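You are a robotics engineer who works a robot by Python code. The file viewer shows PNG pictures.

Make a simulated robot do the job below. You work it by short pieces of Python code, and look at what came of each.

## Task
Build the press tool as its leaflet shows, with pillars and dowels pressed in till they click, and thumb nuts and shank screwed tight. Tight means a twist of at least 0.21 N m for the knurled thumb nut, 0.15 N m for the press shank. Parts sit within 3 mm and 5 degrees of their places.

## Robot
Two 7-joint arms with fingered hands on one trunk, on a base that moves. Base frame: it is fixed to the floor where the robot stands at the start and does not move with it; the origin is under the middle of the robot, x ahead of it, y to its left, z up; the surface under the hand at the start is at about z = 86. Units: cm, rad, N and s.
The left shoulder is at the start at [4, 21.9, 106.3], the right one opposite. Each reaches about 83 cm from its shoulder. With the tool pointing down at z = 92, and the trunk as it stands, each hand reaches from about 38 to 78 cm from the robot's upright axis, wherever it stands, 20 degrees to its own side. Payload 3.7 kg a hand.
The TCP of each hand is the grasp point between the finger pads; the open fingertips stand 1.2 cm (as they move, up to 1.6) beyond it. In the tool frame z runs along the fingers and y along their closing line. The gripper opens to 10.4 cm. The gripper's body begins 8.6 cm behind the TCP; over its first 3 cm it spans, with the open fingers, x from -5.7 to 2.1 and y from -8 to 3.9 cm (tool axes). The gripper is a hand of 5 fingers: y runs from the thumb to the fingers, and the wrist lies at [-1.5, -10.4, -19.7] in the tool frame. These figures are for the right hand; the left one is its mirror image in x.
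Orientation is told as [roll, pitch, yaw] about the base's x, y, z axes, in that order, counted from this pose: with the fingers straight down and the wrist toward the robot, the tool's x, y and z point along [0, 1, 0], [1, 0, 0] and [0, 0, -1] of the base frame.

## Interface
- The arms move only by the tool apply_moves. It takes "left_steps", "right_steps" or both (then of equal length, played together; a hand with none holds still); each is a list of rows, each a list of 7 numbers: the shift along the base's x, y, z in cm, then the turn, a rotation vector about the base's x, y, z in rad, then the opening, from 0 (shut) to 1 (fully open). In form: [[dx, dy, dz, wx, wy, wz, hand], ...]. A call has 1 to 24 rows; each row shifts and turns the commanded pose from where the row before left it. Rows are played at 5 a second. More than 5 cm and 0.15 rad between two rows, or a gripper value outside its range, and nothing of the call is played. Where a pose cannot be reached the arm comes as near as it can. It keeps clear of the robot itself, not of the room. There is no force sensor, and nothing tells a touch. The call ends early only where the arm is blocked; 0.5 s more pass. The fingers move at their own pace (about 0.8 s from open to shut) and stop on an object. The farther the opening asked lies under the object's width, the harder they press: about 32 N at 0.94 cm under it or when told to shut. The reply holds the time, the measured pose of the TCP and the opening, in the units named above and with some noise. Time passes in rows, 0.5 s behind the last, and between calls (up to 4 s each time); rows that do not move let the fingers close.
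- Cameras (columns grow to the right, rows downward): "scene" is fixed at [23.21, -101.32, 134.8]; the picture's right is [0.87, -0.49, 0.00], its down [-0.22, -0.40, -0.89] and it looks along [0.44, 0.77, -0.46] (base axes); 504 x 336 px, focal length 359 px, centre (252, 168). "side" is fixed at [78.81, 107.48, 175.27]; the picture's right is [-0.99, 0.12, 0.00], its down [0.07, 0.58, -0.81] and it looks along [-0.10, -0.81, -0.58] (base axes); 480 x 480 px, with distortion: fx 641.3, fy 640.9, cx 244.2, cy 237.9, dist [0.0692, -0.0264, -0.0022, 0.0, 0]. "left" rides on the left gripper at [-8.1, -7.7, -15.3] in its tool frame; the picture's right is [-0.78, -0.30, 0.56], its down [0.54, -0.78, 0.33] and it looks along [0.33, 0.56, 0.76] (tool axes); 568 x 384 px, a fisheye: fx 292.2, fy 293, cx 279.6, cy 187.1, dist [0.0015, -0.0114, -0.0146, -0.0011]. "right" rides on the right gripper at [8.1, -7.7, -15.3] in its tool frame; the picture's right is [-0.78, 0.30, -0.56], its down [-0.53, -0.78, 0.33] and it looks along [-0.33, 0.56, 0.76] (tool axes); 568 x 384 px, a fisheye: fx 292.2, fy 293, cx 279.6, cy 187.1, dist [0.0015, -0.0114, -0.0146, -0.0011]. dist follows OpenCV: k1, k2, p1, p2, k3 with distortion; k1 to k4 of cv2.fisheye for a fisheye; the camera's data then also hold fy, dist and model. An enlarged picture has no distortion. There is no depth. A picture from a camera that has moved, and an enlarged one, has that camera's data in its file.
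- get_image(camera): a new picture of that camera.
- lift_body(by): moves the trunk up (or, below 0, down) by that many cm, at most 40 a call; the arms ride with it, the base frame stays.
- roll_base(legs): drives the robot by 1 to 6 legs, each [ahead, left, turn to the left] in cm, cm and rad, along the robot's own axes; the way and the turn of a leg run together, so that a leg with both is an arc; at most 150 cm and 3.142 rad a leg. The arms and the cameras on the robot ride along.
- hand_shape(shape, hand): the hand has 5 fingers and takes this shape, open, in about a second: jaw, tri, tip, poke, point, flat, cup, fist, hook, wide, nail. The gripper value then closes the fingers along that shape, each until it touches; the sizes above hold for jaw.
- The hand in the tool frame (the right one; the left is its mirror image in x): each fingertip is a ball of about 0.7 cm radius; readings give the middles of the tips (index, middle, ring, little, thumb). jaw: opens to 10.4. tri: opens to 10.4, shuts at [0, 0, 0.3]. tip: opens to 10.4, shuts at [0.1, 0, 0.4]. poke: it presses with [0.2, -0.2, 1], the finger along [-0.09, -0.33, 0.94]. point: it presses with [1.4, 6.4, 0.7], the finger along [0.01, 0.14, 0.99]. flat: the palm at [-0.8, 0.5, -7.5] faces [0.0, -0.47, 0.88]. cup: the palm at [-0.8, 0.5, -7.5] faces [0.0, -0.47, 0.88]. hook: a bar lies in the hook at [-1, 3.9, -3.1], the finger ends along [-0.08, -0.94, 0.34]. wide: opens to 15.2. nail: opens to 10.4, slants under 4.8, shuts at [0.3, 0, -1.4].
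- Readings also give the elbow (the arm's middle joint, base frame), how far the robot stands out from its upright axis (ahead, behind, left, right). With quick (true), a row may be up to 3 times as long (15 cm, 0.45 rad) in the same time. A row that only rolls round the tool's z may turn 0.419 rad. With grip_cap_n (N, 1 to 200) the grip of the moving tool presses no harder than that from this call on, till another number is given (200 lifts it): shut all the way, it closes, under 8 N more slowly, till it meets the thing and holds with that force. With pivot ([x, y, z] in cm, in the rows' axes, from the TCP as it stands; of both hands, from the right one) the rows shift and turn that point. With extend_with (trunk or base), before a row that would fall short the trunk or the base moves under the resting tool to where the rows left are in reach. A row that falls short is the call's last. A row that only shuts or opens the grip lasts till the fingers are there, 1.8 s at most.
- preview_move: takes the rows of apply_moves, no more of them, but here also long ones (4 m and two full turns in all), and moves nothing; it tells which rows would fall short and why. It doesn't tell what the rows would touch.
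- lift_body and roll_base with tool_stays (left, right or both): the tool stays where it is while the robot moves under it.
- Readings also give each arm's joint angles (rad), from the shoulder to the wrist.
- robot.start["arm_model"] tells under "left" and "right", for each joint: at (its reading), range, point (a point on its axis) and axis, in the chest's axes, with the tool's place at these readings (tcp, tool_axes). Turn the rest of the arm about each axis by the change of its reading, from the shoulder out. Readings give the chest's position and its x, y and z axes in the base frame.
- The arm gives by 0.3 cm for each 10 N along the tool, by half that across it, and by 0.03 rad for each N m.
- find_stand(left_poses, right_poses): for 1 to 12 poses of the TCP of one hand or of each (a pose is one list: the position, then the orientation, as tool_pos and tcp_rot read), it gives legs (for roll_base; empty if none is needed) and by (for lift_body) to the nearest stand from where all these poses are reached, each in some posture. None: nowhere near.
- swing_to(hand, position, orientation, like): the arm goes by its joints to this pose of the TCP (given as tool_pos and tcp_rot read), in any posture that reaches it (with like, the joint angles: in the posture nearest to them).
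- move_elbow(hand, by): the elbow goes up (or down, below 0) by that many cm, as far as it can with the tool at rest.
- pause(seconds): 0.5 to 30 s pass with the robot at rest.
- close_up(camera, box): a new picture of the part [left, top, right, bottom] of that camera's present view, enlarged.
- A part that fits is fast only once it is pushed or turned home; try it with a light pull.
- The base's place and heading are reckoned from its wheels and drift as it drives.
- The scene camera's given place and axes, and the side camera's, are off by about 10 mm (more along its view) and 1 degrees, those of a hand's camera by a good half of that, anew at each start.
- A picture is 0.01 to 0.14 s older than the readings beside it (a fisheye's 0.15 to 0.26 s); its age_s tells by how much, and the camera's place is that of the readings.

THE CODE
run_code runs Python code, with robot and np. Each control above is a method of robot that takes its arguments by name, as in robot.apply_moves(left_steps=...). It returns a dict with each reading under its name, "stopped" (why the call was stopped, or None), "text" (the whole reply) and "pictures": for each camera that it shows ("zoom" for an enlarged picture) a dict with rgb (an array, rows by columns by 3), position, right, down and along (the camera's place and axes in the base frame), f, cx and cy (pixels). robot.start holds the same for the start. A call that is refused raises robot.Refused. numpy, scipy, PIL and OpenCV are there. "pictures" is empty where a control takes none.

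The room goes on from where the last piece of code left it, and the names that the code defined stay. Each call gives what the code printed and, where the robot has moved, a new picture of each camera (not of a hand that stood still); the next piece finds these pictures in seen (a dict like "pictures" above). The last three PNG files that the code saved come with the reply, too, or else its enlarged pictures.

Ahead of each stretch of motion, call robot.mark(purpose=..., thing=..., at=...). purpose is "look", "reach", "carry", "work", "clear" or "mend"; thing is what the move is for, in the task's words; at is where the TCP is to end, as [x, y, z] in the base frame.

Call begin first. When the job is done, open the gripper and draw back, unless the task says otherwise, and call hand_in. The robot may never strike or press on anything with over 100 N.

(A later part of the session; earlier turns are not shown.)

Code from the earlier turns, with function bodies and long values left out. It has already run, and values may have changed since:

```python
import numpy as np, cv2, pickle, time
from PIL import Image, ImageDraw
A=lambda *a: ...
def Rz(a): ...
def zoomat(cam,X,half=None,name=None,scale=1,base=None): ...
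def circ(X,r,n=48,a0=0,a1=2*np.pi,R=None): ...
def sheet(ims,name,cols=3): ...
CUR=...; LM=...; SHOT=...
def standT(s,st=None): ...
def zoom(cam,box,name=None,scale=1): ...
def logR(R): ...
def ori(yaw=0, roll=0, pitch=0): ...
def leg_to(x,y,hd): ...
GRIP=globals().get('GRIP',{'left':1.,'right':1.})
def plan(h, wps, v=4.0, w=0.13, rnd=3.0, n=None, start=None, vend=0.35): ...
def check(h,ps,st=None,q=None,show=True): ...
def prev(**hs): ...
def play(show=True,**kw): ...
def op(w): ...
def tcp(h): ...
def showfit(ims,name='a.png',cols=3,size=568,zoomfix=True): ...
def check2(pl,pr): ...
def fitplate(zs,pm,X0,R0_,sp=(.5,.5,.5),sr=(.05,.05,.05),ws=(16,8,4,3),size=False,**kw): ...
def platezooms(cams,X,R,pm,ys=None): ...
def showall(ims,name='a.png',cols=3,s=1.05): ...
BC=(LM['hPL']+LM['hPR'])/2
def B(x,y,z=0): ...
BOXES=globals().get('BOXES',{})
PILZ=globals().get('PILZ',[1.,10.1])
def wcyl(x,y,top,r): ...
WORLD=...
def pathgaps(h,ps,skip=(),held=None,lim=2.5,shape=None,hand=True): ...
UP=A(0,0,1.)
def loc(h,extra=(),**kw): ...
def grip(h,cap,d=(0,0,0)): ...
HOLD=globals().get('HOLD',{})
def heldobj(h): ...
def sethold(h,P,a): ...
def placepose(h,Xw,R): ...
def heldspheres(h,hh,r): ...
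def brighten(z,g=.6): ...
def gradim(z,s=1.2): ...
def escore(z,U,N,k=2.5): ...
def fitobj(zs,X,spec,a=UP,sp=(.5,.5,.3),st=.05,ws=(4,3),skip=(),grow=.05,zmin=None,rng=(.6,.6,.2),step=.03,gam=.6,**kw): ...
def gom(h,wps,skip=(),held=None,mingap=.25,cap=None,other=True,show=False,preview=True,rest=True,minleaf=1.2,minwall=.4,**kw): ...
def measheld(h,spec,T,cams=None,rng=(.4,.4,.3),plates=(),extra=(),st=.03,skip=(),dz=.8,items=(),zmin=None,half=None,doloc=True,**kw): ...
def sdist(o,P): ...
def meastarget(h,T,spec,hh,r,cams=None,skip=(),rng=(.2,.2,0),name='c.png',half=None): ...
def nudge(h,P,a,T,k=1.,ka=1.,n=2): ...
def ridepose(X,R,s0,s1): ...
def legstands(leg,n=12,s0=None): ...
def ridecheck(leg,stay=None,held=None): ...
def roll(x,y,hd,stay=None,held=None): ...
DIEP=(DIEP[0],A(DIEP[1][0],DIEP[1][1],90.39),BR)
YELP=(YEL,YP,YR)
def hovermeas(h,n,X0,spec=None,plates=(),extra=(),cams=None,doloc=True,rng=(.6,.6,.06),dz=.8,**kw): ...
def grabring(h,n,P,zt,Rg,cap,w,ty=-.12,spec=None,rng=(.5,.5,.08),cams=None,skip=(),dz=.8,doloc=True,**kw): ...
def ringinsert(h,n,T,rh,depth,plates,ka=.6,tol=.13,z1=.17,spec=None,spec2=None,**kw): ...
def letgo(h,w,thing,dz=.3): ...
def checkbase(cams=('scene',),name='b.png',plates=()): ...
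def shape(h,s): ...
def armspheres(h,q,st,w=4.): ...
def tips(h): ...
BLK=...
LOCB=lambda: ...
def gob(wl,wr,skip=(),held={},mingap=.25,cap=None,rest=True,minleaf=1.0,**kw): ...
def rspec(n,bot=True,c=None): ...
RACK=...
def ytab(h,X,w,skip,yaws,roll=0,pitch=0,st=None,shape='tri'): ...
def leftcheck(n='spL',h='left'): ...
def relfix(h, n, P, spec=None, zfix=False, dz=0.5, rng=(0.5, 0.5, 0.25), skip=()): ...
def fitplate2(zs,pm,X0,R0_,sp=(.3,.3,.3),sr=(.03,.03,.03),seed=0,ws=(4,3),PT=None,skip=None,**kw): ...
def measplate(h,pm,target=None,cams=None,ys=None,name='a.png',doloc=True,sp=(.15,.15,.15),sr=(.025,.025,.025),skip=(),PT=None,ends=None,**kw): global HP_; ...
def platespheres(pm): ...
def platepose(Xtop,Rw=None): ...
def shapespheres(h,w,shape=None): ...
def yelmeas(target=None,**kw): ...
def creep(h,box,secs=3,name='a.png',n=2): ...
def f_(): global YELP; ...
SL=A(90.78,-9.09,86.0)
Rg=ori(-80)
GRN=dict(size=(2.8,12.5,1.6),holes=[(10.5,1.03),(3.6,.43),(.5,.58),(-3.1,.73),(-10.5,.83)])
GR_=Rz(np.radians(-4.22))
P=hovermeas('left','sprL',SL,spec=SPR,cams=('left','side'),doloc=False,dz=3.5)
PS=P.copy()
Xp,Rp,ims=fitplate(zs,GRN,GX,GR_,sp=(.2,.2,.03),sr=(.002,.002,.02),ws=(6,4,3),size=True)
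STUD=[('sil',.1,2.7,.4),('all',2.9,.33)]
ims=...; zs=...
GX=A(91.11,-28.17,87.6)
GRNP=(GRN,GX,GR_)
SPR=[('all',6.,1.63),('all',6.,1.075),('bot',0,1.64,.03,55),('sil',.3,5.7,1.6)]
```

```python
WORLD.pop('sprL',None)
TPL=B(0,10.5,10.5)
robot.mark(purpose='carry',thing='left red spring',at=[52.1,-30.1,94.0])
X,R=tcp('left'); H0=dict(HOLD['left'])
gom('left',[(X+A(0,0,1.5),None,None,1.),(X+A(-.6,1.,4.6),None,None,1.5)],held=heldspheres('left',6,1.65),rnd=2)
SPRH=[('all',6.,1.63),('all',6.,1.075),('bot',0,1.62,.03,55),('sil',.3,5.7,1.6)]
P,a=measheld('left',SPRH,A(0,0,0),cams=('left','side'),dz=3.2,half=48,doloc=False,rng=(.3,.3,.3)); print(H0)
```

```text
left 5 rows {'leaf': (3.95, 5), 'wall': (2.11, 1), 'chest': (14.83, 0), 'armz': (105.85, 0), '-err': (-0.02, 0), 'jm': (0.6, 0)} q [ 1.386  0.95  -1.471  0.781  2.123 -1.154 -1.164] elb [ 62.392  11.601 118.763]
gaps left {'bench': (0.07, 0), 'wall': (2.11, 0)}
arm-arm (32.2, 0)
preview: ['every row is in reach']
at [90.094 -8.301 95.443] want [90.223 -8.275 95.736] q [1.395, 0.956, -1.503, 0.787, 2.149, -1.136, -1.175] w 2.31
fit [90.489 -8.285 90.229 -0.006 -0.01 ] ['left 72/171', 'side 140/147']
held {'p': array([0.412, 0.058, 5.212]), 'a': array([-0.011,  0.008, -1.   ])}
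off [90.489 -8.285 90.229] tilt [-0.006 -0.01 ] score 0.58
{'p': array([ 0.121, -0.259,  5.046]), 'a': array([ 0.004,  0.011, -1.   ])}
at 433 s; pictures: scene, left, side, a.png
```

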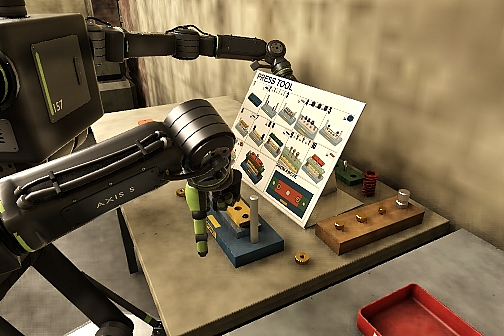

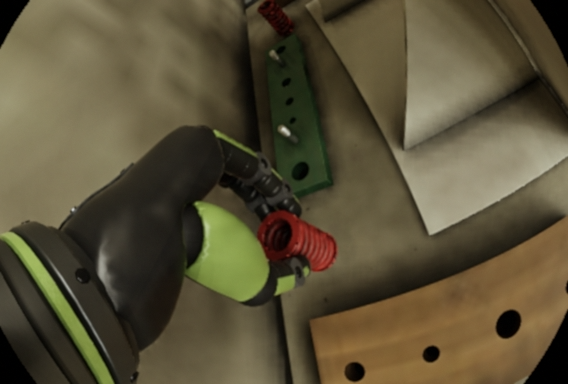

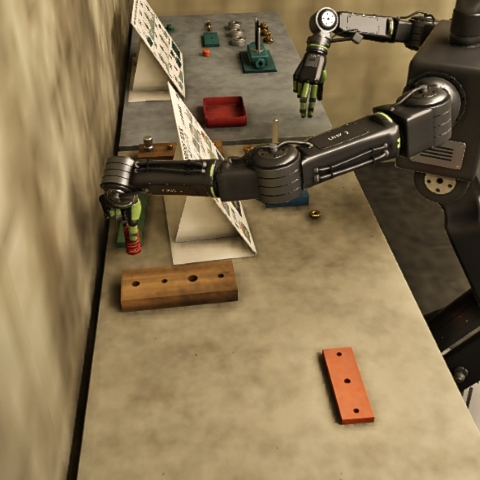

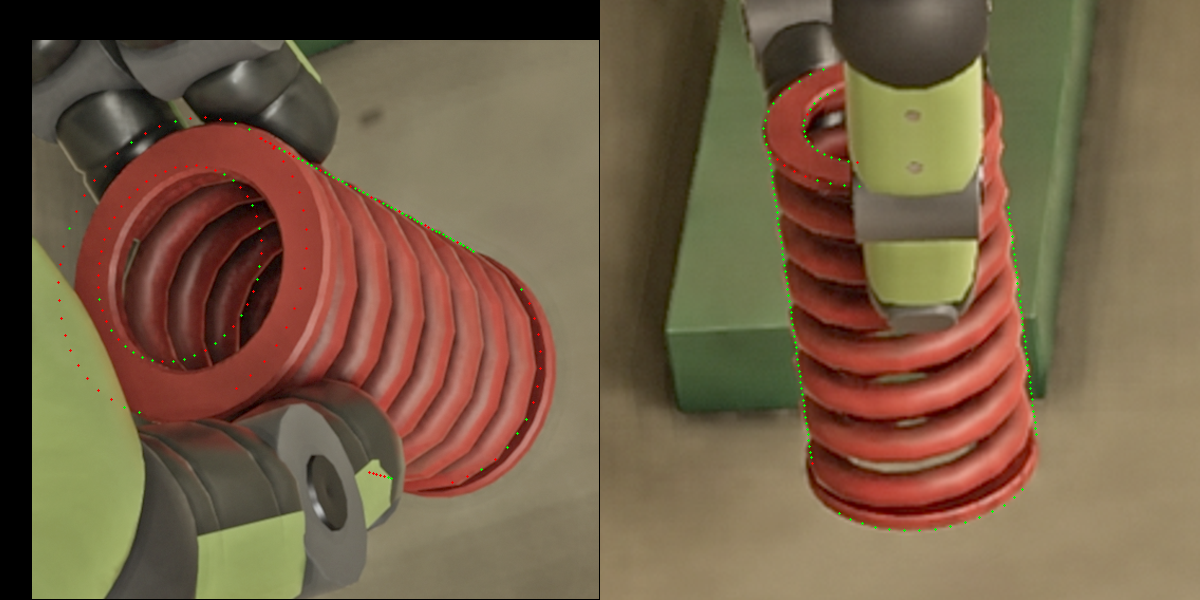

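```python
HOLD['left']=H0
Rp=ori(-100); Xh,Rh=placepose('left',TPL+A(0,0,1.0),Rp)
gom('left',[(A(86,-.5,98),ori(-82),None),(A(66,1,101),ori(-88),None),(A(55,-12,106),ori(-95),None),(Xh+A(0,3,1.6),Rh,None),(Xh,Rh,None,1.5)],held=heldspheres('left',6,1.65),rnd=6)
PILZ[:]=[1,10.1]
P,a=measheld('left',SPRH,TPL,cams=('left','right','scene','side'),dz=3.,half=48,plates=[DIEP,YELP],rng=(.4,.4,.3))
```

```text
left 20 rows {'leaf': (3.87, 0), 'wall': (2.88, 0), 'chest': (11.34, 15), 'armz': (110.17, 0), '-err': (-0.02, 20), 'jm': (0.1, 14)} q [ 1.504  0.828 -1.407  2.201  1.465 -1.048  0.219] elb [ 63.654   7.812 121.309]
gaps left {'PL': (1.19, 20), 'rack': (2.22, 1.7)}
arm-arm (18.9, 20)
preview: ['every row is in reach']
at [ 51.73  -30.158 105.757] want [ 51.897 -30.302 105.324] q [1.541, 0.857, -1.421, 2.208, 1.506, -1.033, 0.197] w 2.38
located left d [ 0.254  0.067 -0.143] [ 0.001 -0.001  0.   ] good 391/461 tcp [ 51.984 -30.093 105.614]
fit [ 52.289 -30.181 100.348  -0.004   0.024] ['left 107/172', 'right 43/135']
held {'p': array([ 0.303, -0.044,  5.266]), 'a': array([-0.006, -0.008, -1.   ])}
off [ 0.218 -0.054  1.072] tilt [-0.004  0.024] score 0.54
at 450 s; pictures: scene, left, side, b.png, a.png
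```

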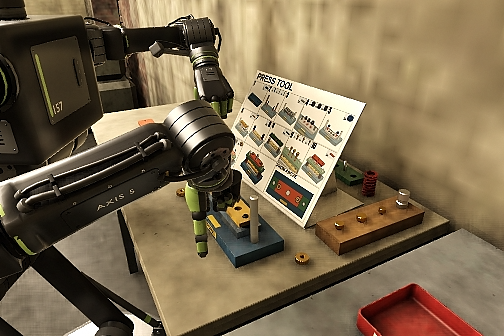

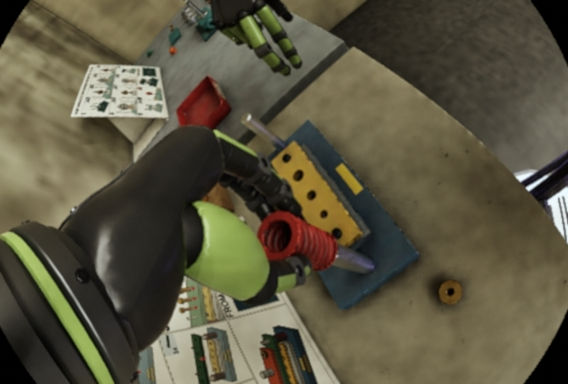

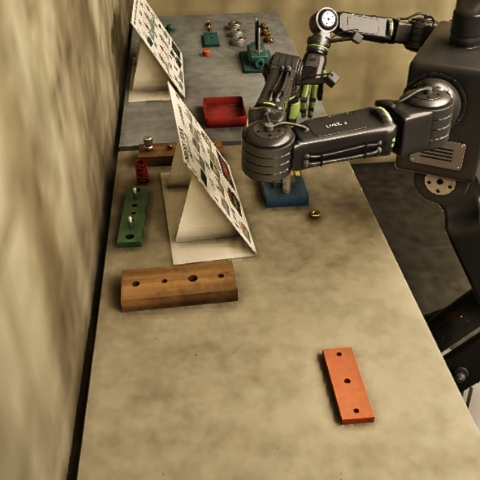

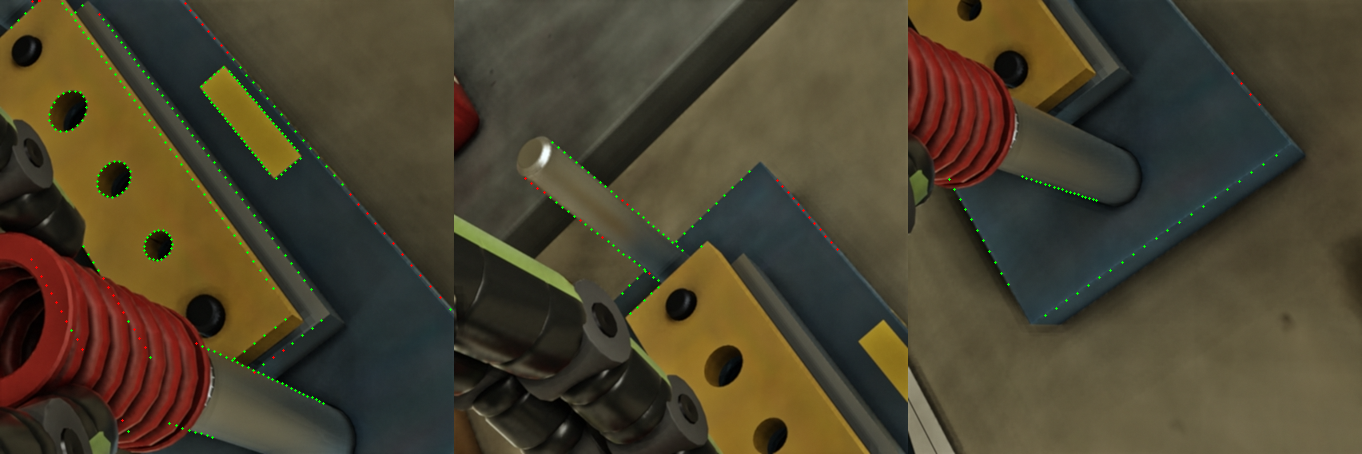

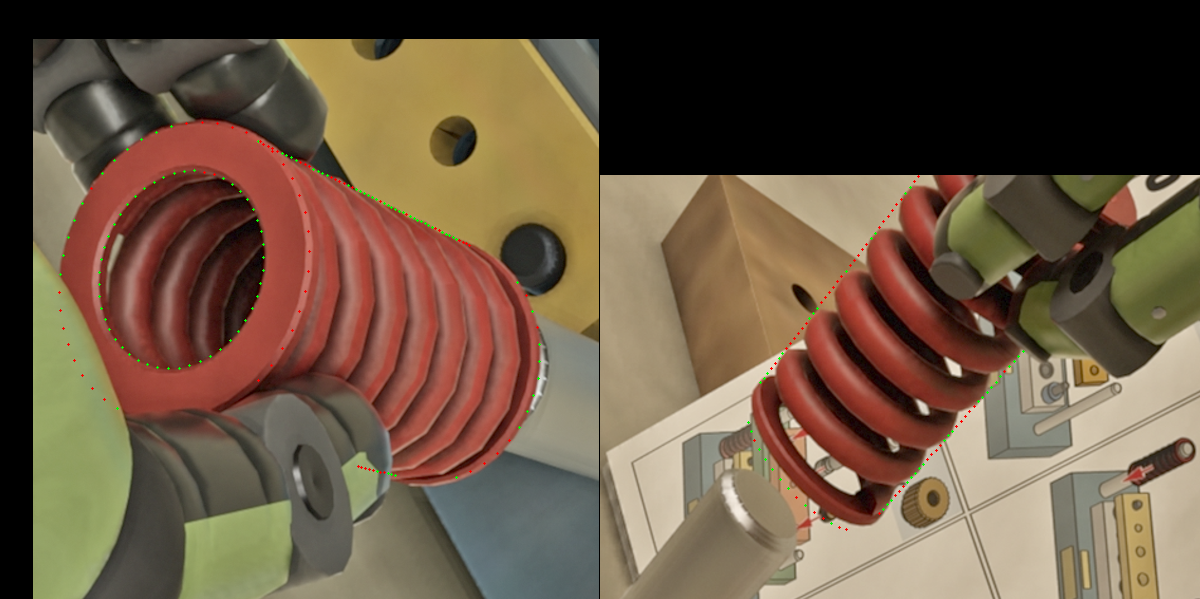

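```python
loc('right',plates=[DIEP,YELP],name='b.png')
SPRS=[('near',0,1.64,80),('near',.22,1.64,70),('sil',.5,5.5,1.6)]
SPRH=[('far',6.,1.64,75),('all',6.,1.075),('near',0,1.64,55),('sil',.5,5.5,1.6)]
P,a=heldobj('left'); zs=[zoomat('left',P+3*UP,48),zoomat('right',P+1*UP,48)]
P,a,ims=fitobj(zs,P,[SPRH,SPRS],a=a,sp=(.2,.2,.2),st=.03,rng=(.3,.3,.3))
for z,it in ims: it+=[('loop',circ(TPL,.8),(0,255,255)),('loop',circ(TPL-.2*UP,1.),(0,255,255))]
showfit(ims,size=800); print(P-TPL,a); X,R=tcp('left'); print((P-X)@R,a@R)
```

```text
located right d [ 0.029  0.043 -0.107] [0.004 0.    0.003] good 372/403 tcp [ 39.987 -56.297  99.817]
fit [ 52.201 -29.992 100.496  -0.002   0.01 ] ['left 101/144', 'right 69/121']
[0.13  0.135 1.22 ] [-0.002  0.01   1.   ]
[ 0.184 -0.213  5.116] [-0.002  0.005 -1.   ]
at 456 s; pictures: b.png, a.png
```

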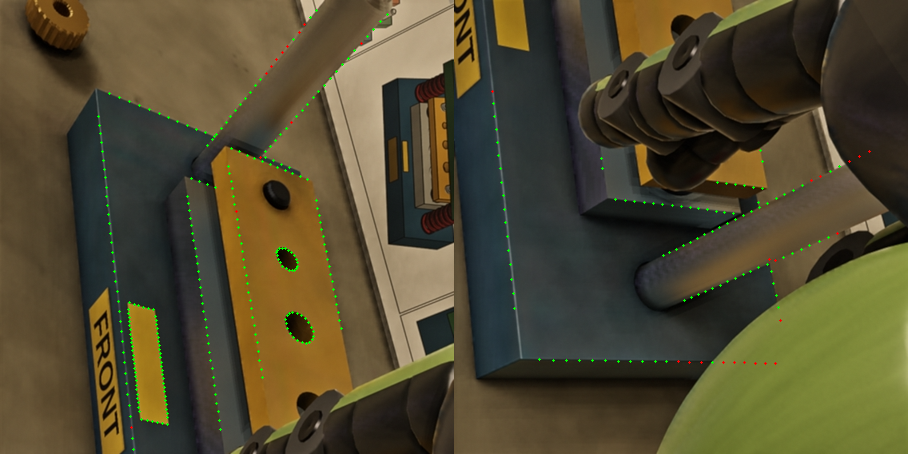

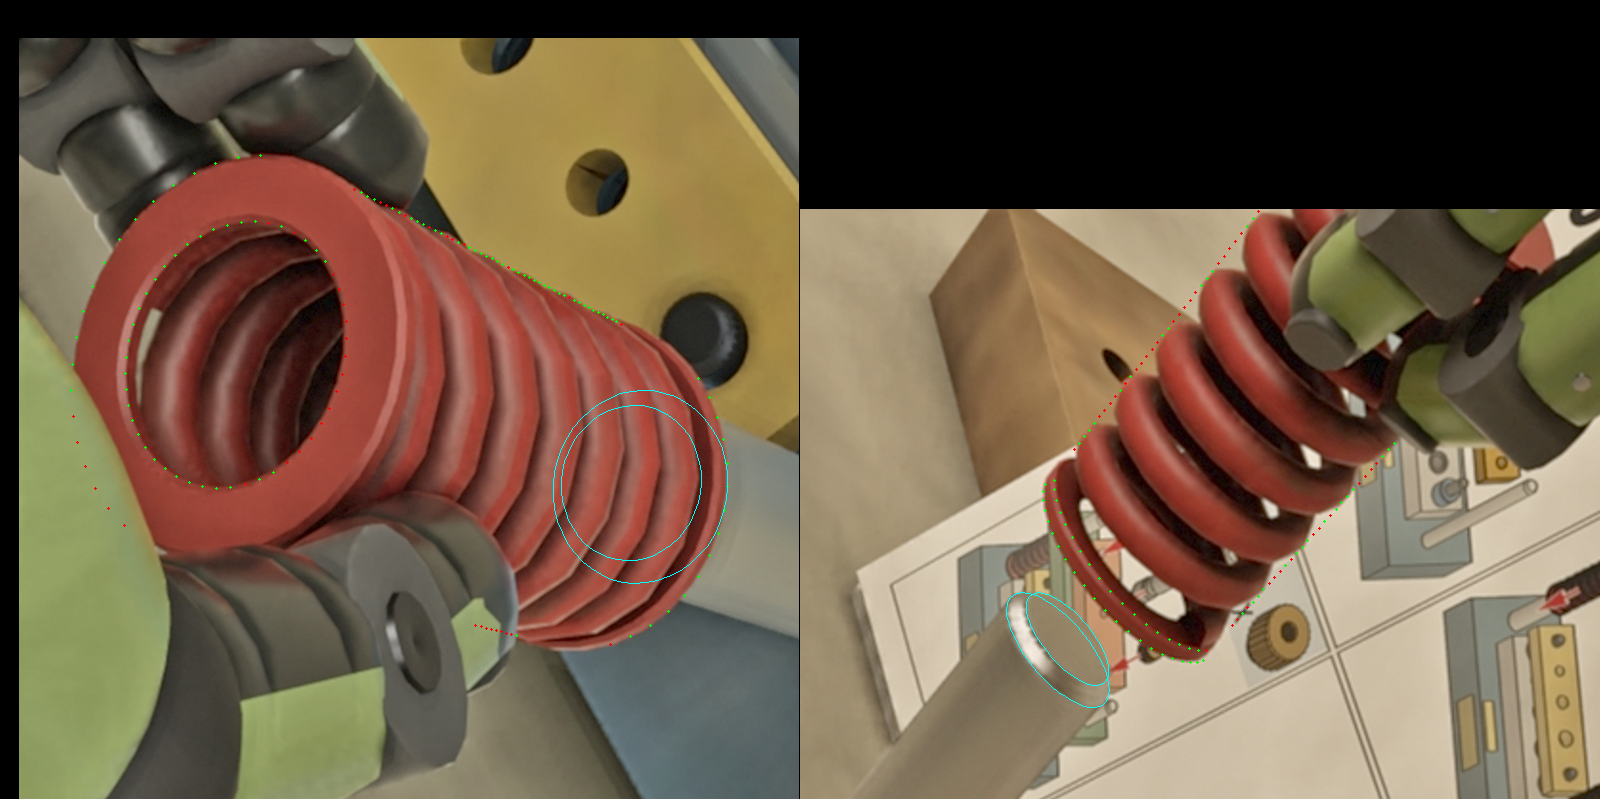

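```python
sethold('left',P,a); shR=SHOT[CUR['right']].copy()
def sprmeas(h,o,T,rp=1.,name='a.png'):
    loc(h,plates=[DIEP,YELP],name=None,**sprmeas.kw(h)); 
    if o in('left','right'): loc(o,plates=[DIEP,YELP],name=None)
    P,a=heldobj(h); zs=[zoomat(h,P+3*UP,48),zoomat(o,P+1*UP,48 if o in('left','right') else None)]
    P,a,ims=fitobj(zs,P,[SPRH,SPRS],a=a,sp=(.2,.2,.2),st=.02,rng=(.25,.25,.3))
    for z,it in ims: it+=[('loop',circ(T,rp-.2),(0,255,255)),('loop',circ(T-.2*UP,rp),(0,255,255))]
    showfit(ims,name,size=700); print('off',P-T,a); sethold(h,P,a); return P,a
sprmeas.kw=lambda h:dict(boxes=[(heldobj(h)[0]+6*UP,np.eye(3),(1.5,1.5,6))])
nudge('left',P,a,TPL+A(0,0,.25),ka=.7,n=3)
P,a=sprmeas('left','right',TPL)
```

```text
held {'p': array([ 0.184, -0.213,  5.116]), 'a': array([-0.002,  0.005, -1.   ])}
located left d [ 0.176  0.045 -0.046] [-0.001 -0.001 -0.001] good 364/414 tcp [ 51.88  -30.344 104.582]
located right d [ 0.018  0.036 -0.09 ] [0.004 0.    0.003] good 370/403 tcp [ 39.976 -56.302  99.834]
fit [ 52.266 -30.234  99.475  -0.025   0.006] ['left 105/144', 'right 67/121']
off [ 0.195 -0.107  0.199] [-0.025  0.006  1.   ]
held {'p': array([ 0.337, -0.204,  5.107]), 'a': array([-0.021,  0.003, -1.   ])}
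at 468 s; pictures: scene, left, side, a.png
```

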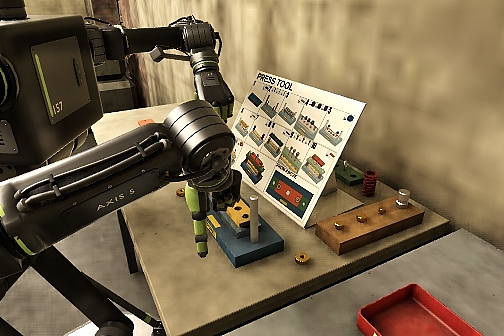

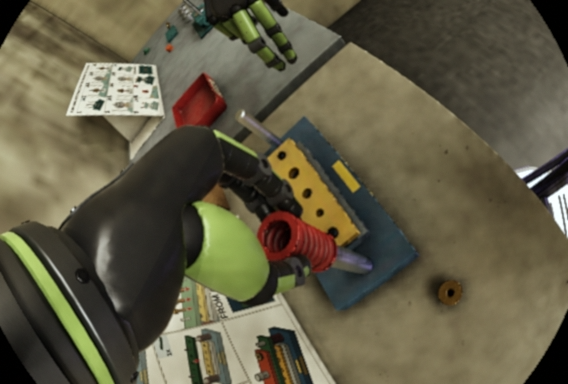

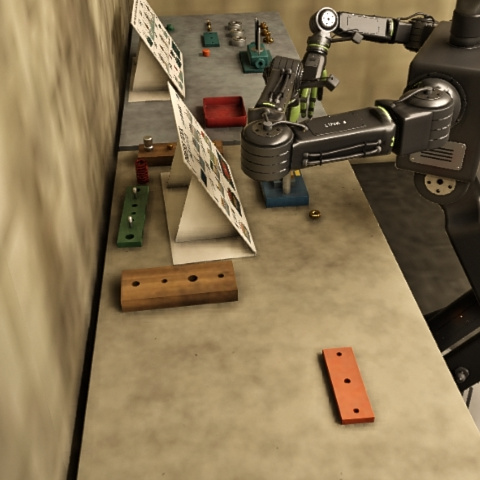

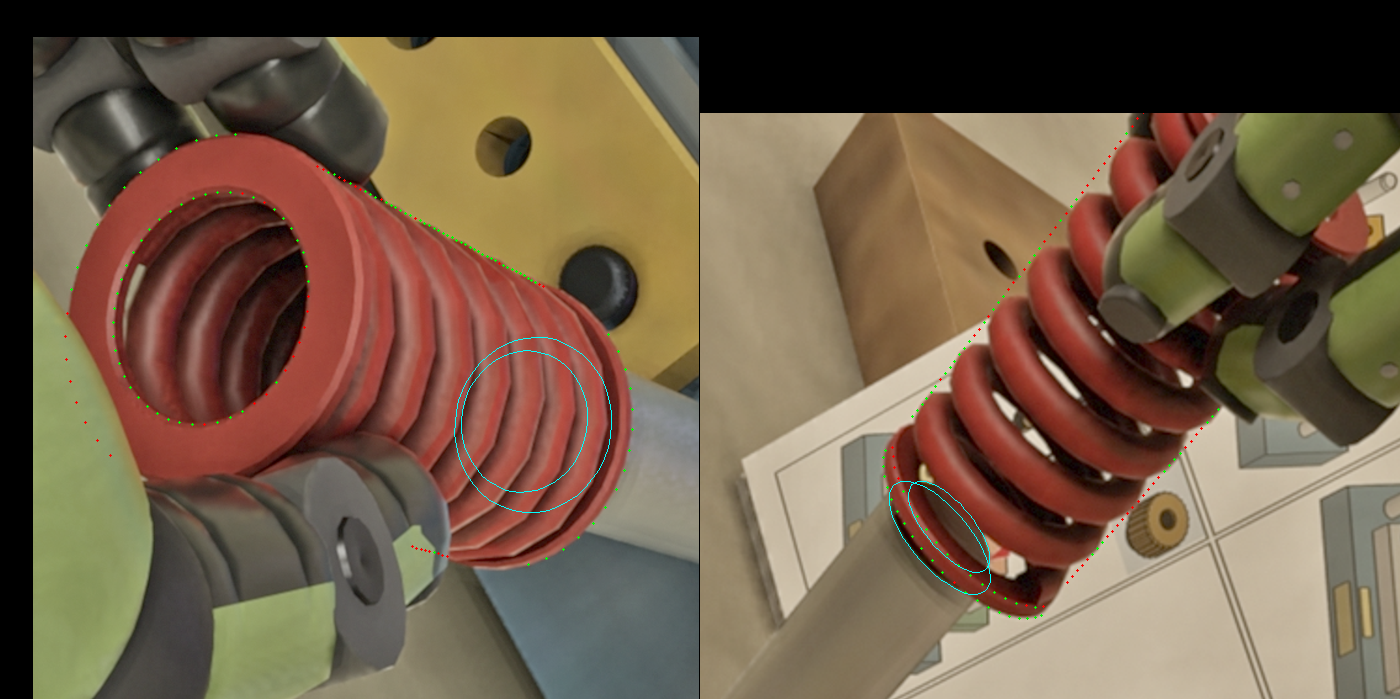

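```python
def wrows(rs):
    Rs,_=standT(CUR['stand']); return [[*map(float,Rs.T@A(r[:3])),*map(float,Rs.T@A(r[3:6])),float(r[6])] for r in rs]
play(left=wrows([[-.17,.09,0,0,0,0,0],[0,0,-.2,0,0,0,0],[0,0,-.25,0,0,0,0],[0,0,-.3,0,0,0,0],[0,0,-.4,0,0,0,0],[0,0,-.5,0,0,0,0]]),show=False)
P,a=sprmeas('left','right',TPL)
```

```text
located left d [0.25  0.017 0.023] [ 0.001 -0.001  0.002] good 343/384 tcp [ 51.79  -30.31  102.949]
located right d [ 0.036  0.04  -0.105] [0.004 0.001 0.003] good 372/403 tcp [ 39.994 -56.309  99.819]
fit [ 52.103 -30.24   97.829  -0.02    0.012] ['left 87/142', 'right 73/120']
off [ 0.032 -0.112 -1.447] [-0.02   0.012  1.   ]
held {'p': array([ 0.276, -0.15 ,  5.121]), 'a': array([-0.018, -0.004, -1.   ])}
at 480 s; pictures: scene, left, side, a.png
```

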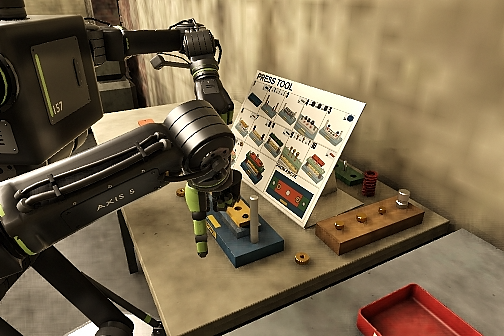

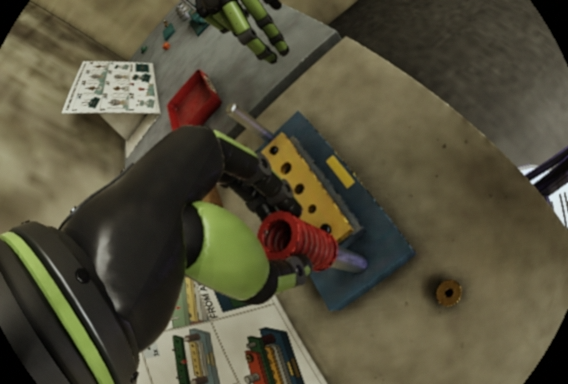

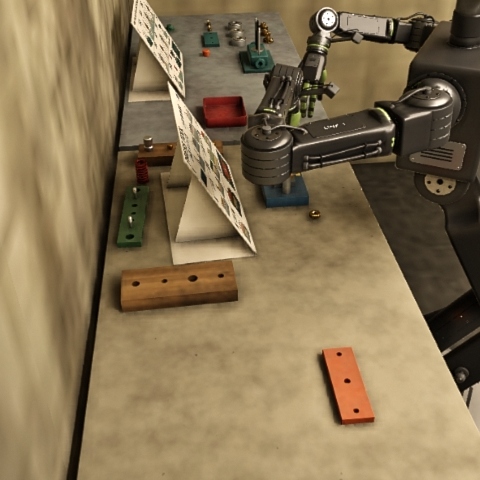

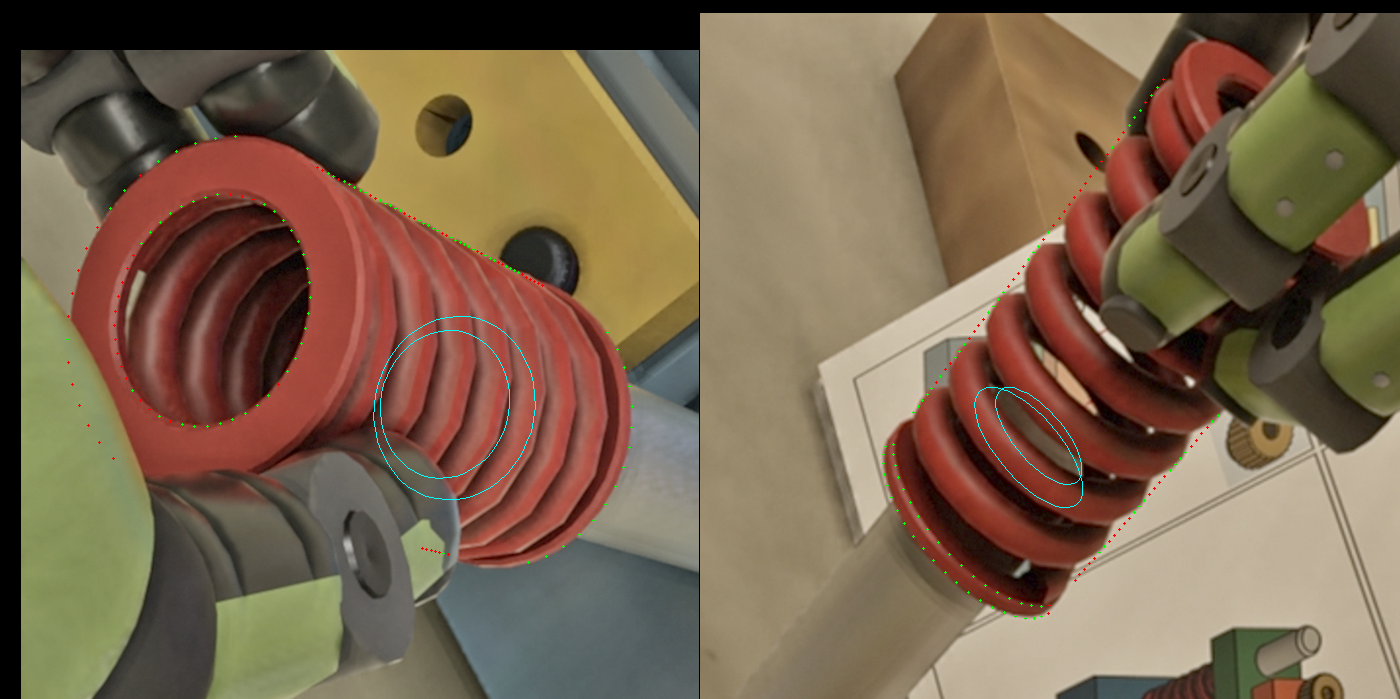

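```python
X,R=tcp('left'); dz=P[2]-BC[2]-.05
ps=plan('left',[(X+A(.08,.06,-1.5),None,None,1.),(X+A(.1,.07,-dz+1),None,None,1.5),(X+A(.1,.07,-dz),None,None,.5)],rnd=0)
check('left',ps); g=pathgaps('left',[(p[0],p[1],op(2.9)) for p in ps]); print(len(ps),dz)
assert min(v[0] for v in g.values())>.2
play(left=ps,show=False)
P,a=sprmeas('left','right',B(0,10.5,0))
```

```text
left 9 rows {'leaf': (11.85, 9), 'wall': (30.32, 0), 'chest': (14.6, 9), 'armz': (108.62, 9), '-err': (-0.02, 2), 'jm': (0.31, 0)} q [ 1.315  0.827 -1.594  2.154  1.18  -0.853  0.208] elb [ 62.875   8.064 116.41 ]
gaps left {'PL': (0.3, 3.3), 'yellow': (0.5, 9), 'DL': (0.56, 9), 'sp1': (1.52, 9)}
10 9.003137449497611
located left d [0.107 0.13  0.038] [ 0.002 -0.001  0.001] good 244/322 tcp [ 51.77  -30.046  93.992]
located right d [-0.047  0.085 -0.11 ] [ 0.003 -0.002 -0.001] good 337/375 tcp [ 39.903 -56.274  99.815]
fit [ 52.131 -30.145  88.701  -0.011   0.014] ['left 76/106', 'right 39/69']
off [ 0.06  -0.017 -0.074] [-0.011  0.014  1.   ]
held {'p': array([0.34 , 0.009, 5.292]), 'a': array([-0.007, -0.008, -1.   ])}
at 494 s; pictures: scene, left, side, a.png
```

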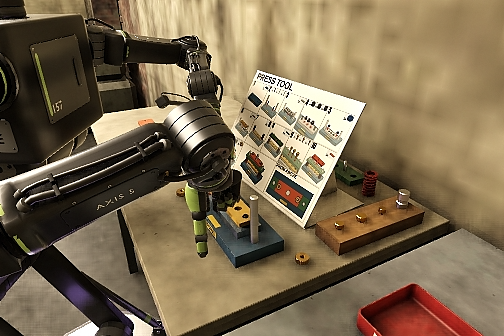

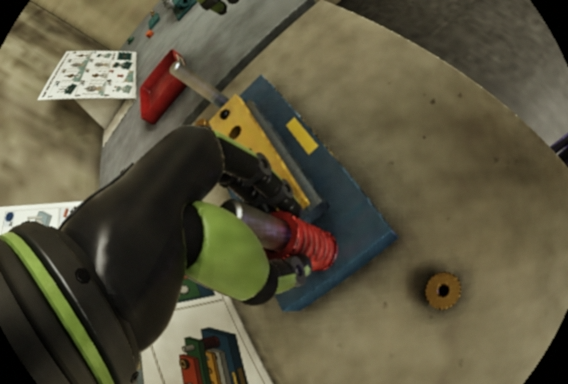

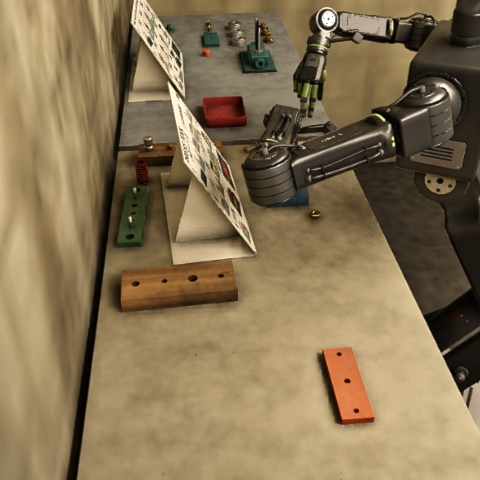

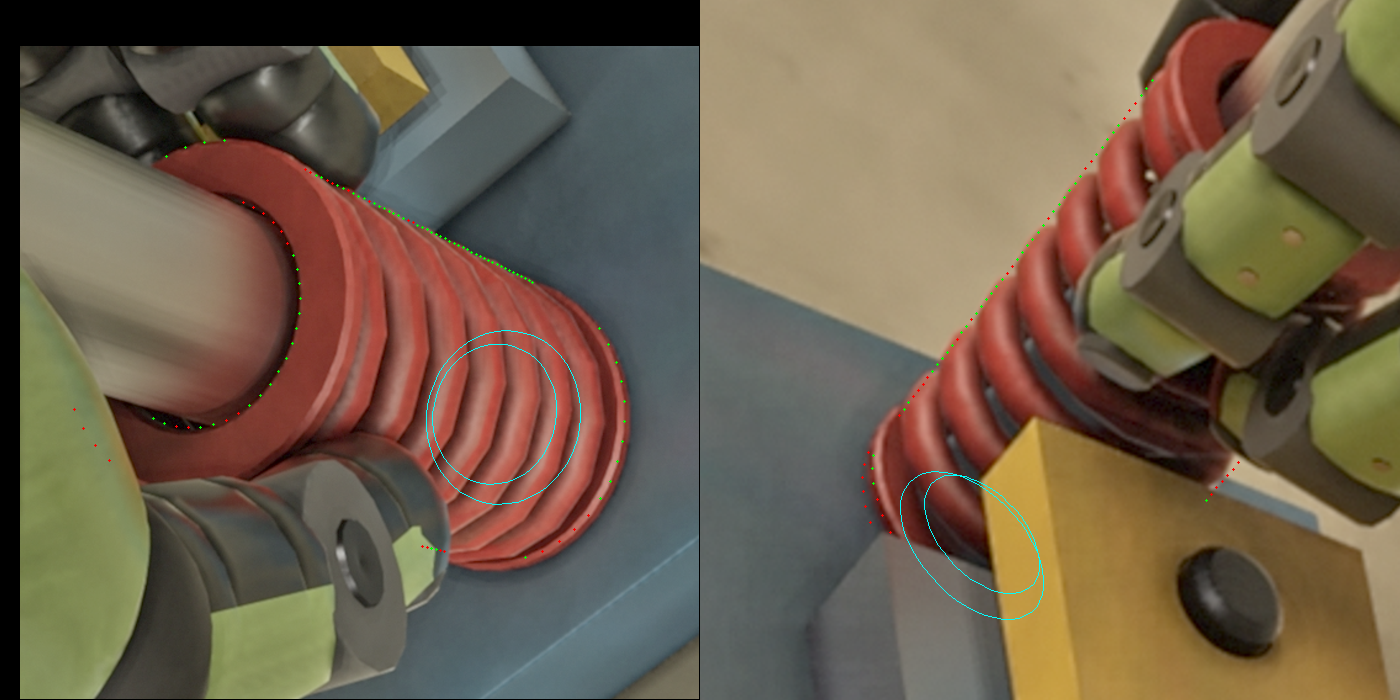

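```python
WORLD['sprL']=wcyl(*B(0,10.5,6),1.65)
X,R=tcp('left'); robot.mark(purpose='clear',thing='left red spring',at=[57,-11,107])
ps=[(X,R,0.),(X+A(0,0,.05),R,op(3.7)),(X+A(0,0,.1),R,op(3.8))]
GRIP['left']=op(3.8)
p2=plan('left',[(X+A(.15,0,1.5),None,op(4.2),1.),(X+A(.3,0,7.5),None,op(4.4)),(A(54,-24,106),ori(-95),op(4.4)),(A(57,-11,107),ori(-85),op(4.4))],start=(ps[-1][0],R),rnd=3)
GRIP['left']=0.
pl=ps+p2[1:]; n=len(pl)-1
pr=plan('right',[(A(48,-59,103),ori(58),op(7)),(A(65,-59,101),ori(55),op(4.5))],n=n-5,rnd=5); pr=[pr[0]]*5+pr
check('left',pl); pathgaps('left',pl[2:]); check('right',pr); pathgaps('right',pr); check2(pl,pr); prev(left=pl,right=pr)
```

```text
left 12 rows {'leaf': (11.97, 0), 'wall': (30.69, 5), 'chest': (12.41, 9), 'armz': (108.67, 0), '-err': (-0.02, 3), 'jm': (0.11, 12)} q [ 1.568  1.604 -1.379  2.408  1.785 -1.057 -0.12 ] elb [ 50.077  27.619 122.687]
gaps left {'sprL': (0.29, 0), 'DL': (0.47, 0), 'PL': (0.5, 0), 'yellow': (0.64, 0), 'sp1': (1.65, 0)}
right 12 rows {'leaf': (8.12, 12), 'wall': (26.49, 12), 'chest': (8.0, 12), 'armz': (108.51, 6), '-err': (-0.01, 12), 'jm': (0.25, 12)} q [ 1.473  0.12  -1.045  0.286  1.689 -1.503 -1.404] elb [ 34.428 -54.439 120.374]
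gaps right {}
arm-arm (16.6, 4)
preview: ['every row is in reach']
at 495 s; pictures: scene, side
```

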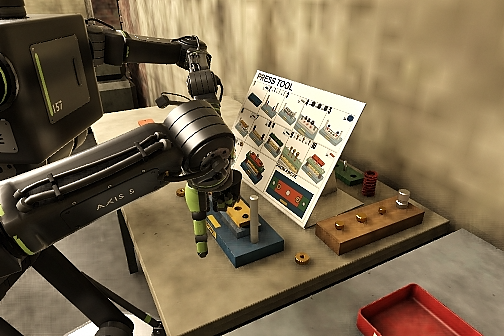

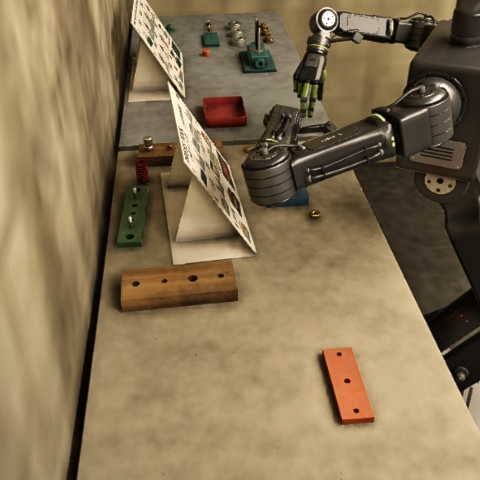

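```python
GRIP['left']=op(3.8)
p2=plan('left',[(X+A(.15,0,1.5),None,op(4.2),1.),(X+A(.3,0,7.5),None,op(4.4)),(A(55,-24,105),ori(-95),op(4.4)),(A(60,-8,105),ori(-85),op(4.4))],start=(ps[-1][0],R),rnd=3)
GRIP['left']=0.
pl=ps+p2[1:]; n=len(pl)-1
pr=plan('right',[(A(48,-59,103),ori(58),op(7)),(A(63,-58,101),ori(55),op(4.5))],n=n-4,rnd=5); pr=[pr[0]]*4+pr
check('left',pl); pathgaps('left',pl[2:]); check('right',pr); pathgaps('right',pr); check2(pl,pr); assert prev(left=pl,right=pr)
play(left=pl,right=pr,show=False)
print(ridecheck(leg_to(28.5,-25,np.radians(-5)),'right'))
```

```text
left 13 rows {'leaf': (8.69, 13), 'wall': (30.7, 5), 'chest': (13.84, 8), 'armz': (108.67, 0), '-err': (-0.02, 3), 'jm': (0.18, 10)} q [ 1.51   1.684 -1.42   2.309  1.84  -1.019 -0.343] elb [ 47.938  28.944 122.703]
gaps left {'sprL': (0.29, 0), 'DL': (0.47, 0), 'PL': (0.5, 0), 'yellow': (0.64, 0), 'sp1': (1.65, 0)}
right 13 rows {'leaf': (8.5, 13), 'wall': (28.51, 13), 'chest': (9.63, 13), 'armz': (108.52, 6), '-err': (-0.01, 12), 'jm': (0.5, 8)} q [ 1.376  0.296 -1.046  0.694  1.692 -1.474 -1.197] elb [ 30.485 -58.453 117.5  ]
gaps right {}
arm-arm (16.6, 4)
preview: ['every row is in reach']
left ends [ 63.      0.44  104.684] {'jm': 1.93, 'err': 5.0, 'leaf': 7.04, 'aleaf': 7.16, 'rack': 14.89}
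right ends [ 63.31  -57.804 100.884] {'jm': 4.41, 'err': 4.91, 'aleaf': 8.09, 'leaf': 8.09, 'armz': 9.15}
True
at 503 s; pictures: scene, right, left, side
```

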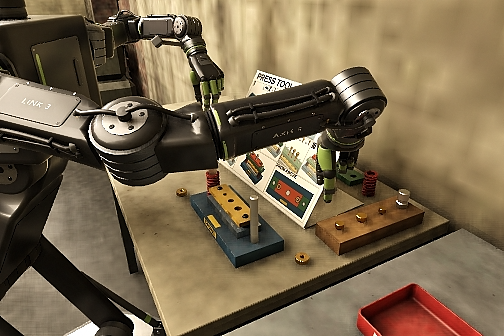

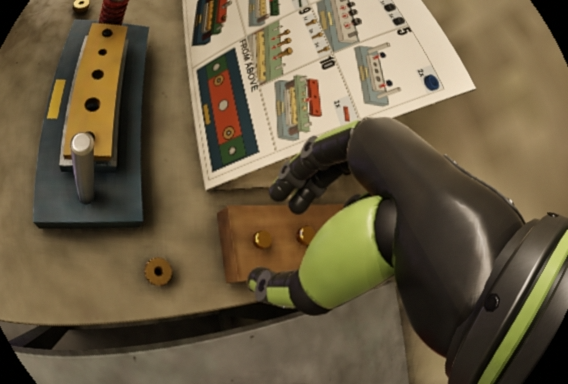

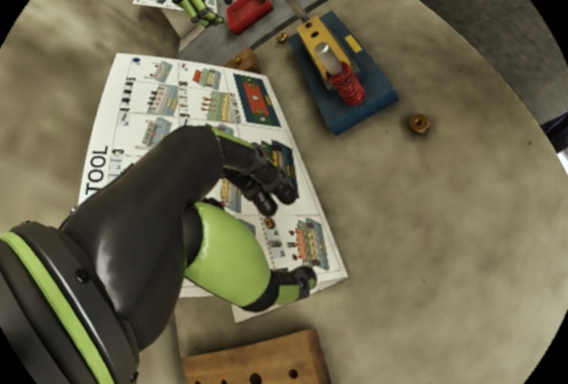

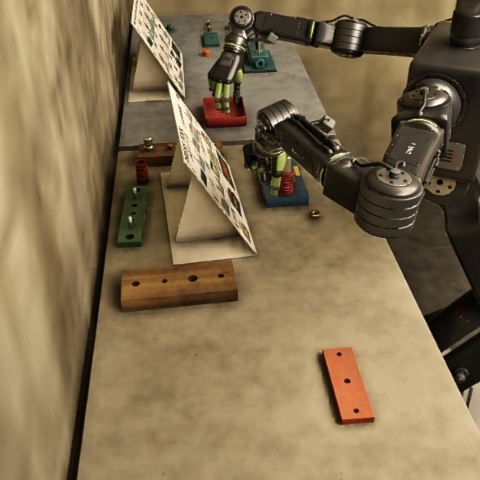

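```python
z1=zoom('right',[185,40,285,175]); z2=zoom('right',[240,0,340,100]); z3=zoom('right',[260,55,360,155])
ims=[Image.fromarray(z['rgb']).rotate(90+8,expand=True,resample=Image.BICUBIC) for z in(z1,z2,z3)]
sheet([i.resize((620,int(620*i.height/i.width))) for i in ims],'a.png',3)
z4=zoom('left',[270,200,350,280]); z5=zoom('left',[225,60,295,130]); z6=zoom('left',[190,70,255,135])
sheet([Image.fromarray(z['rgb']).rotate(-100,expand=True,resample=Image.BICUBIC).resize((620,620)) for z in(z4,z5,z6)],'b.png',3)
```

```text
at 503 s; pictures: a.png, b.png
```

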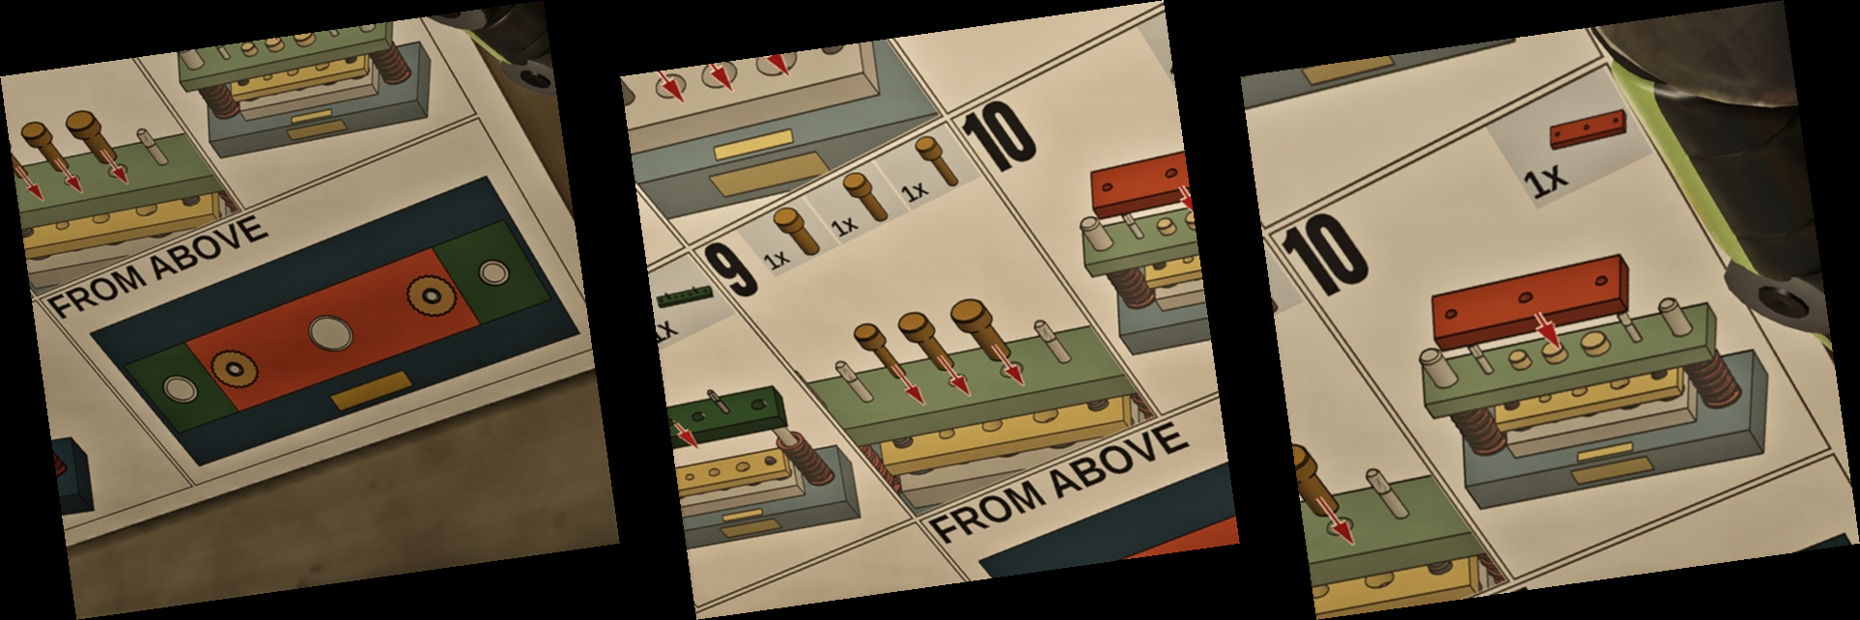

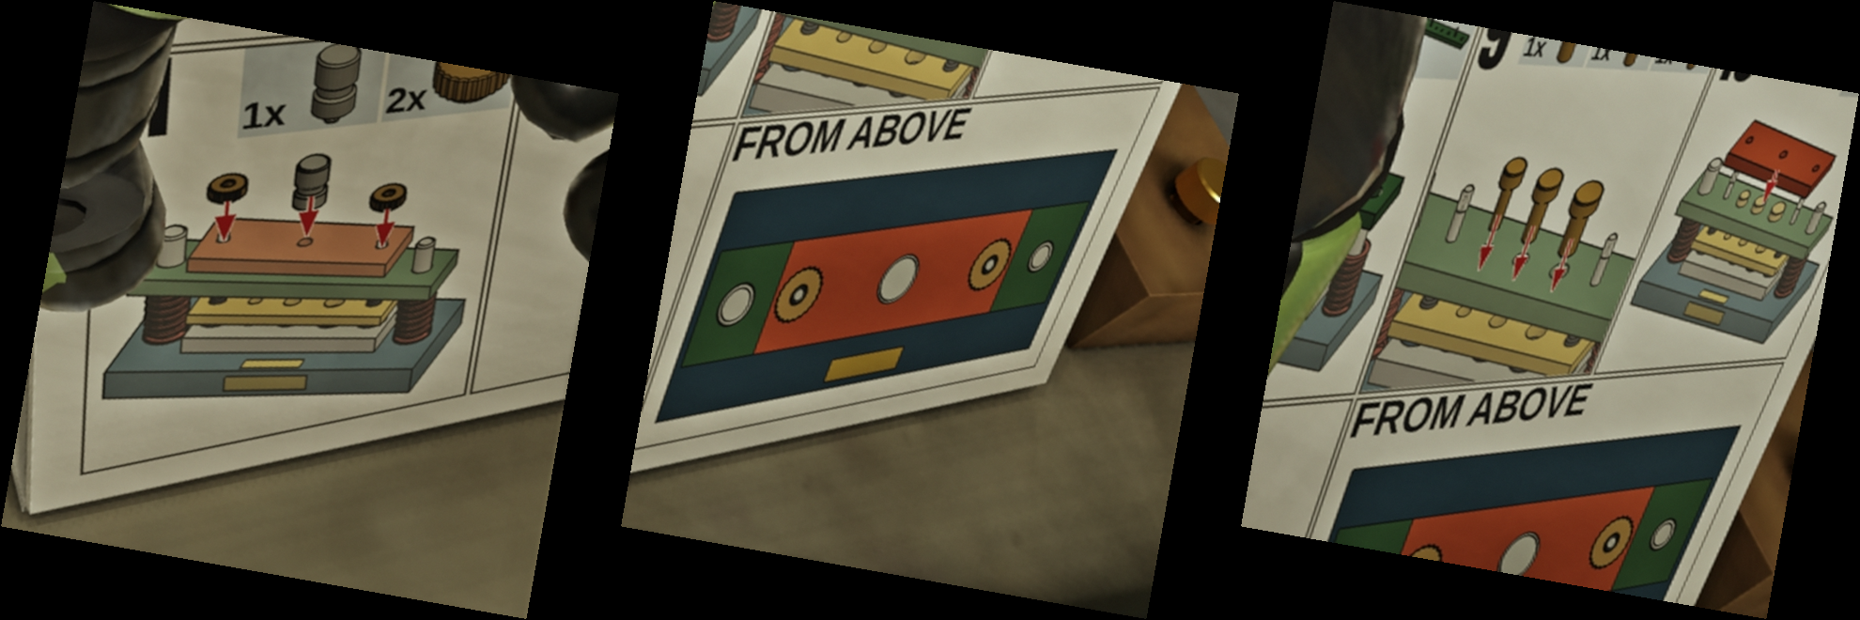

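```python
robot.mark(purpose='reach',thing='right red spring',at=[88.9,-45.8,91.3])
roll(28.5,-25,-5,stay='right')
BOXES['sprL']=(B(0,10.5,6),np.eye(3),(1.5,1.5,6))
loc('right',plates=[DIEP,YELP],extra=[BLK],wide=True)
ytab('right',A(88.88,-45.79,91.3),4.5,('sprR',),range(20,120,10))
ytab('right',B(0,-10.5,16.5),3.0,(),range(40,140,15))
ytab('right',B(0,-10.5,5.2),3.0,('PR',),range(40,140,15))
```

```text
leg [13.955 -5.979  0.478]
left ends [ 63.      0.44  104.684] {'jm': 1.93, 'err': 5.0, 'leaf': 7.04, 'aleaf': 7.16, 'rack': 14.89}
right ends [ 63.31  -57.804 100.884] {'jm': 4.41, 'err': 4.91, 'aleaf': 8.09, 'leaf': 8.09, 'armz': 9.15}
t 507.3 stopped None chest [28.7, -24.72, 122.15]
  left [63.16, 1.25, 104.8] [-0.004, -0.002, -1.0] w 4.3 q [1.473, 1.677, -1.382, 2.314, 1.841, -1.012, -0.33] elb [35.61, 28.71, 122.8]
  right [63.69, -57.23, 101.14] [-0.001, 0.007, 0.968] w 4.52 q [0.92, 1.492, -0.925, 2.077, 1.852, -1.031, -0.571] elb [32.2, -78.5, 120.32]
stand [ 28.362 -25.011 122.15   -0.089] -5.110631768663391
wide [ 0.738 -0.01  -0.2   -0.2  ]
located right d [ 0.047  0.023 -0.161] [ 0.001  0.003 -0.001] good 518/542 tcp [ 63.36  -57.35  101.041]
 stand [-0.195 -0.219  0.002]
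   20 {'leaf': -0.64, 'wall': 4.2, 'green': 4.21} arm -4.0
   30 {'leaf': -0.7, 'wall': 3.65, 'green': 3.97} arm -2.4
   40 {'leaf': -1.09, 'wall': 3.25, 'green': 3.79} arm -1.1
   50 {'leaf': -1.17, 'wall': 3.0, 'green': 3.67} arm -1.2
   60 {'leaf': -1.04, 'wall': 2.92, 'green': 3.6} arm -1.0
   70 {'leaf': -0.15, 'wall': 3.0, 'green': 3.58} arm -0.1
   80 {'leaf': 1.61, 'wall': 3.25, 'green': 3.61} arm 1.6
   90 {'wall': 3.39, 'leaf': 3.47, 'green': 3.62} arm -9.0
   100 {'wall': 2.19, 'green': 3.58, 'blockB': 4.51} arm -9.0
   110 {'wall': 1.08, 'green': 3.6, 'blockB': 4.66} arm -9.0
   40 {'PR': 5.49, 'DR': 11.88, 'yellow': 12.19} arm -9.0
   55 {'PR': 5.49, 'DR': 11.83, 'yellow': 12.19} arm -9.0
   70 {'PR': 5.49, 'DR': 11.83, 'yellow': 12.19} arm 0.4
   85 {'PR': 5.49, 'DR': 11.85, 'yellow': 12.19} arm 1.3
   100 {'PR': 5.49, 'DR': 11.83, 'yellow': 12.19} arm 2.0
   115 {'PR': 5.49, 'DR': 11.83, 'yellow': 12.19} arm 2.6
   130 {'PR': 5.49, 'DR': 11.85, 'yellow': 12.19} arm 3.1
   40 {'yellow': 0.91, 'DR': 1.21, 'sp2': 2.01} arm -9.0
   55 {'yellow': 0.89, 'DR': 0.9, 'sp2': 1.91} arm -9.0
   70 {'DR': 0.82, 'yellow': 0.89, 'sp2': 1.9} arm 0.8
   85 {'yellow': 0.89, 'DR': 1.0, 'sp2': 1.94} arm 1.7
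   100 {'DR': 0.88, 'yellow': 0.89, 'sp2': 1.91} arm 2.4
   115 {'DR': 0.83, 'yellow': 0.89, 'sp2': 1.9} arm 3.0
   130 {'yellow': 0.89, 'DR': 1.03, 'sp2': 1.95} arm 3.4
at 508 s; pictures: scene, left, side, b.png
```

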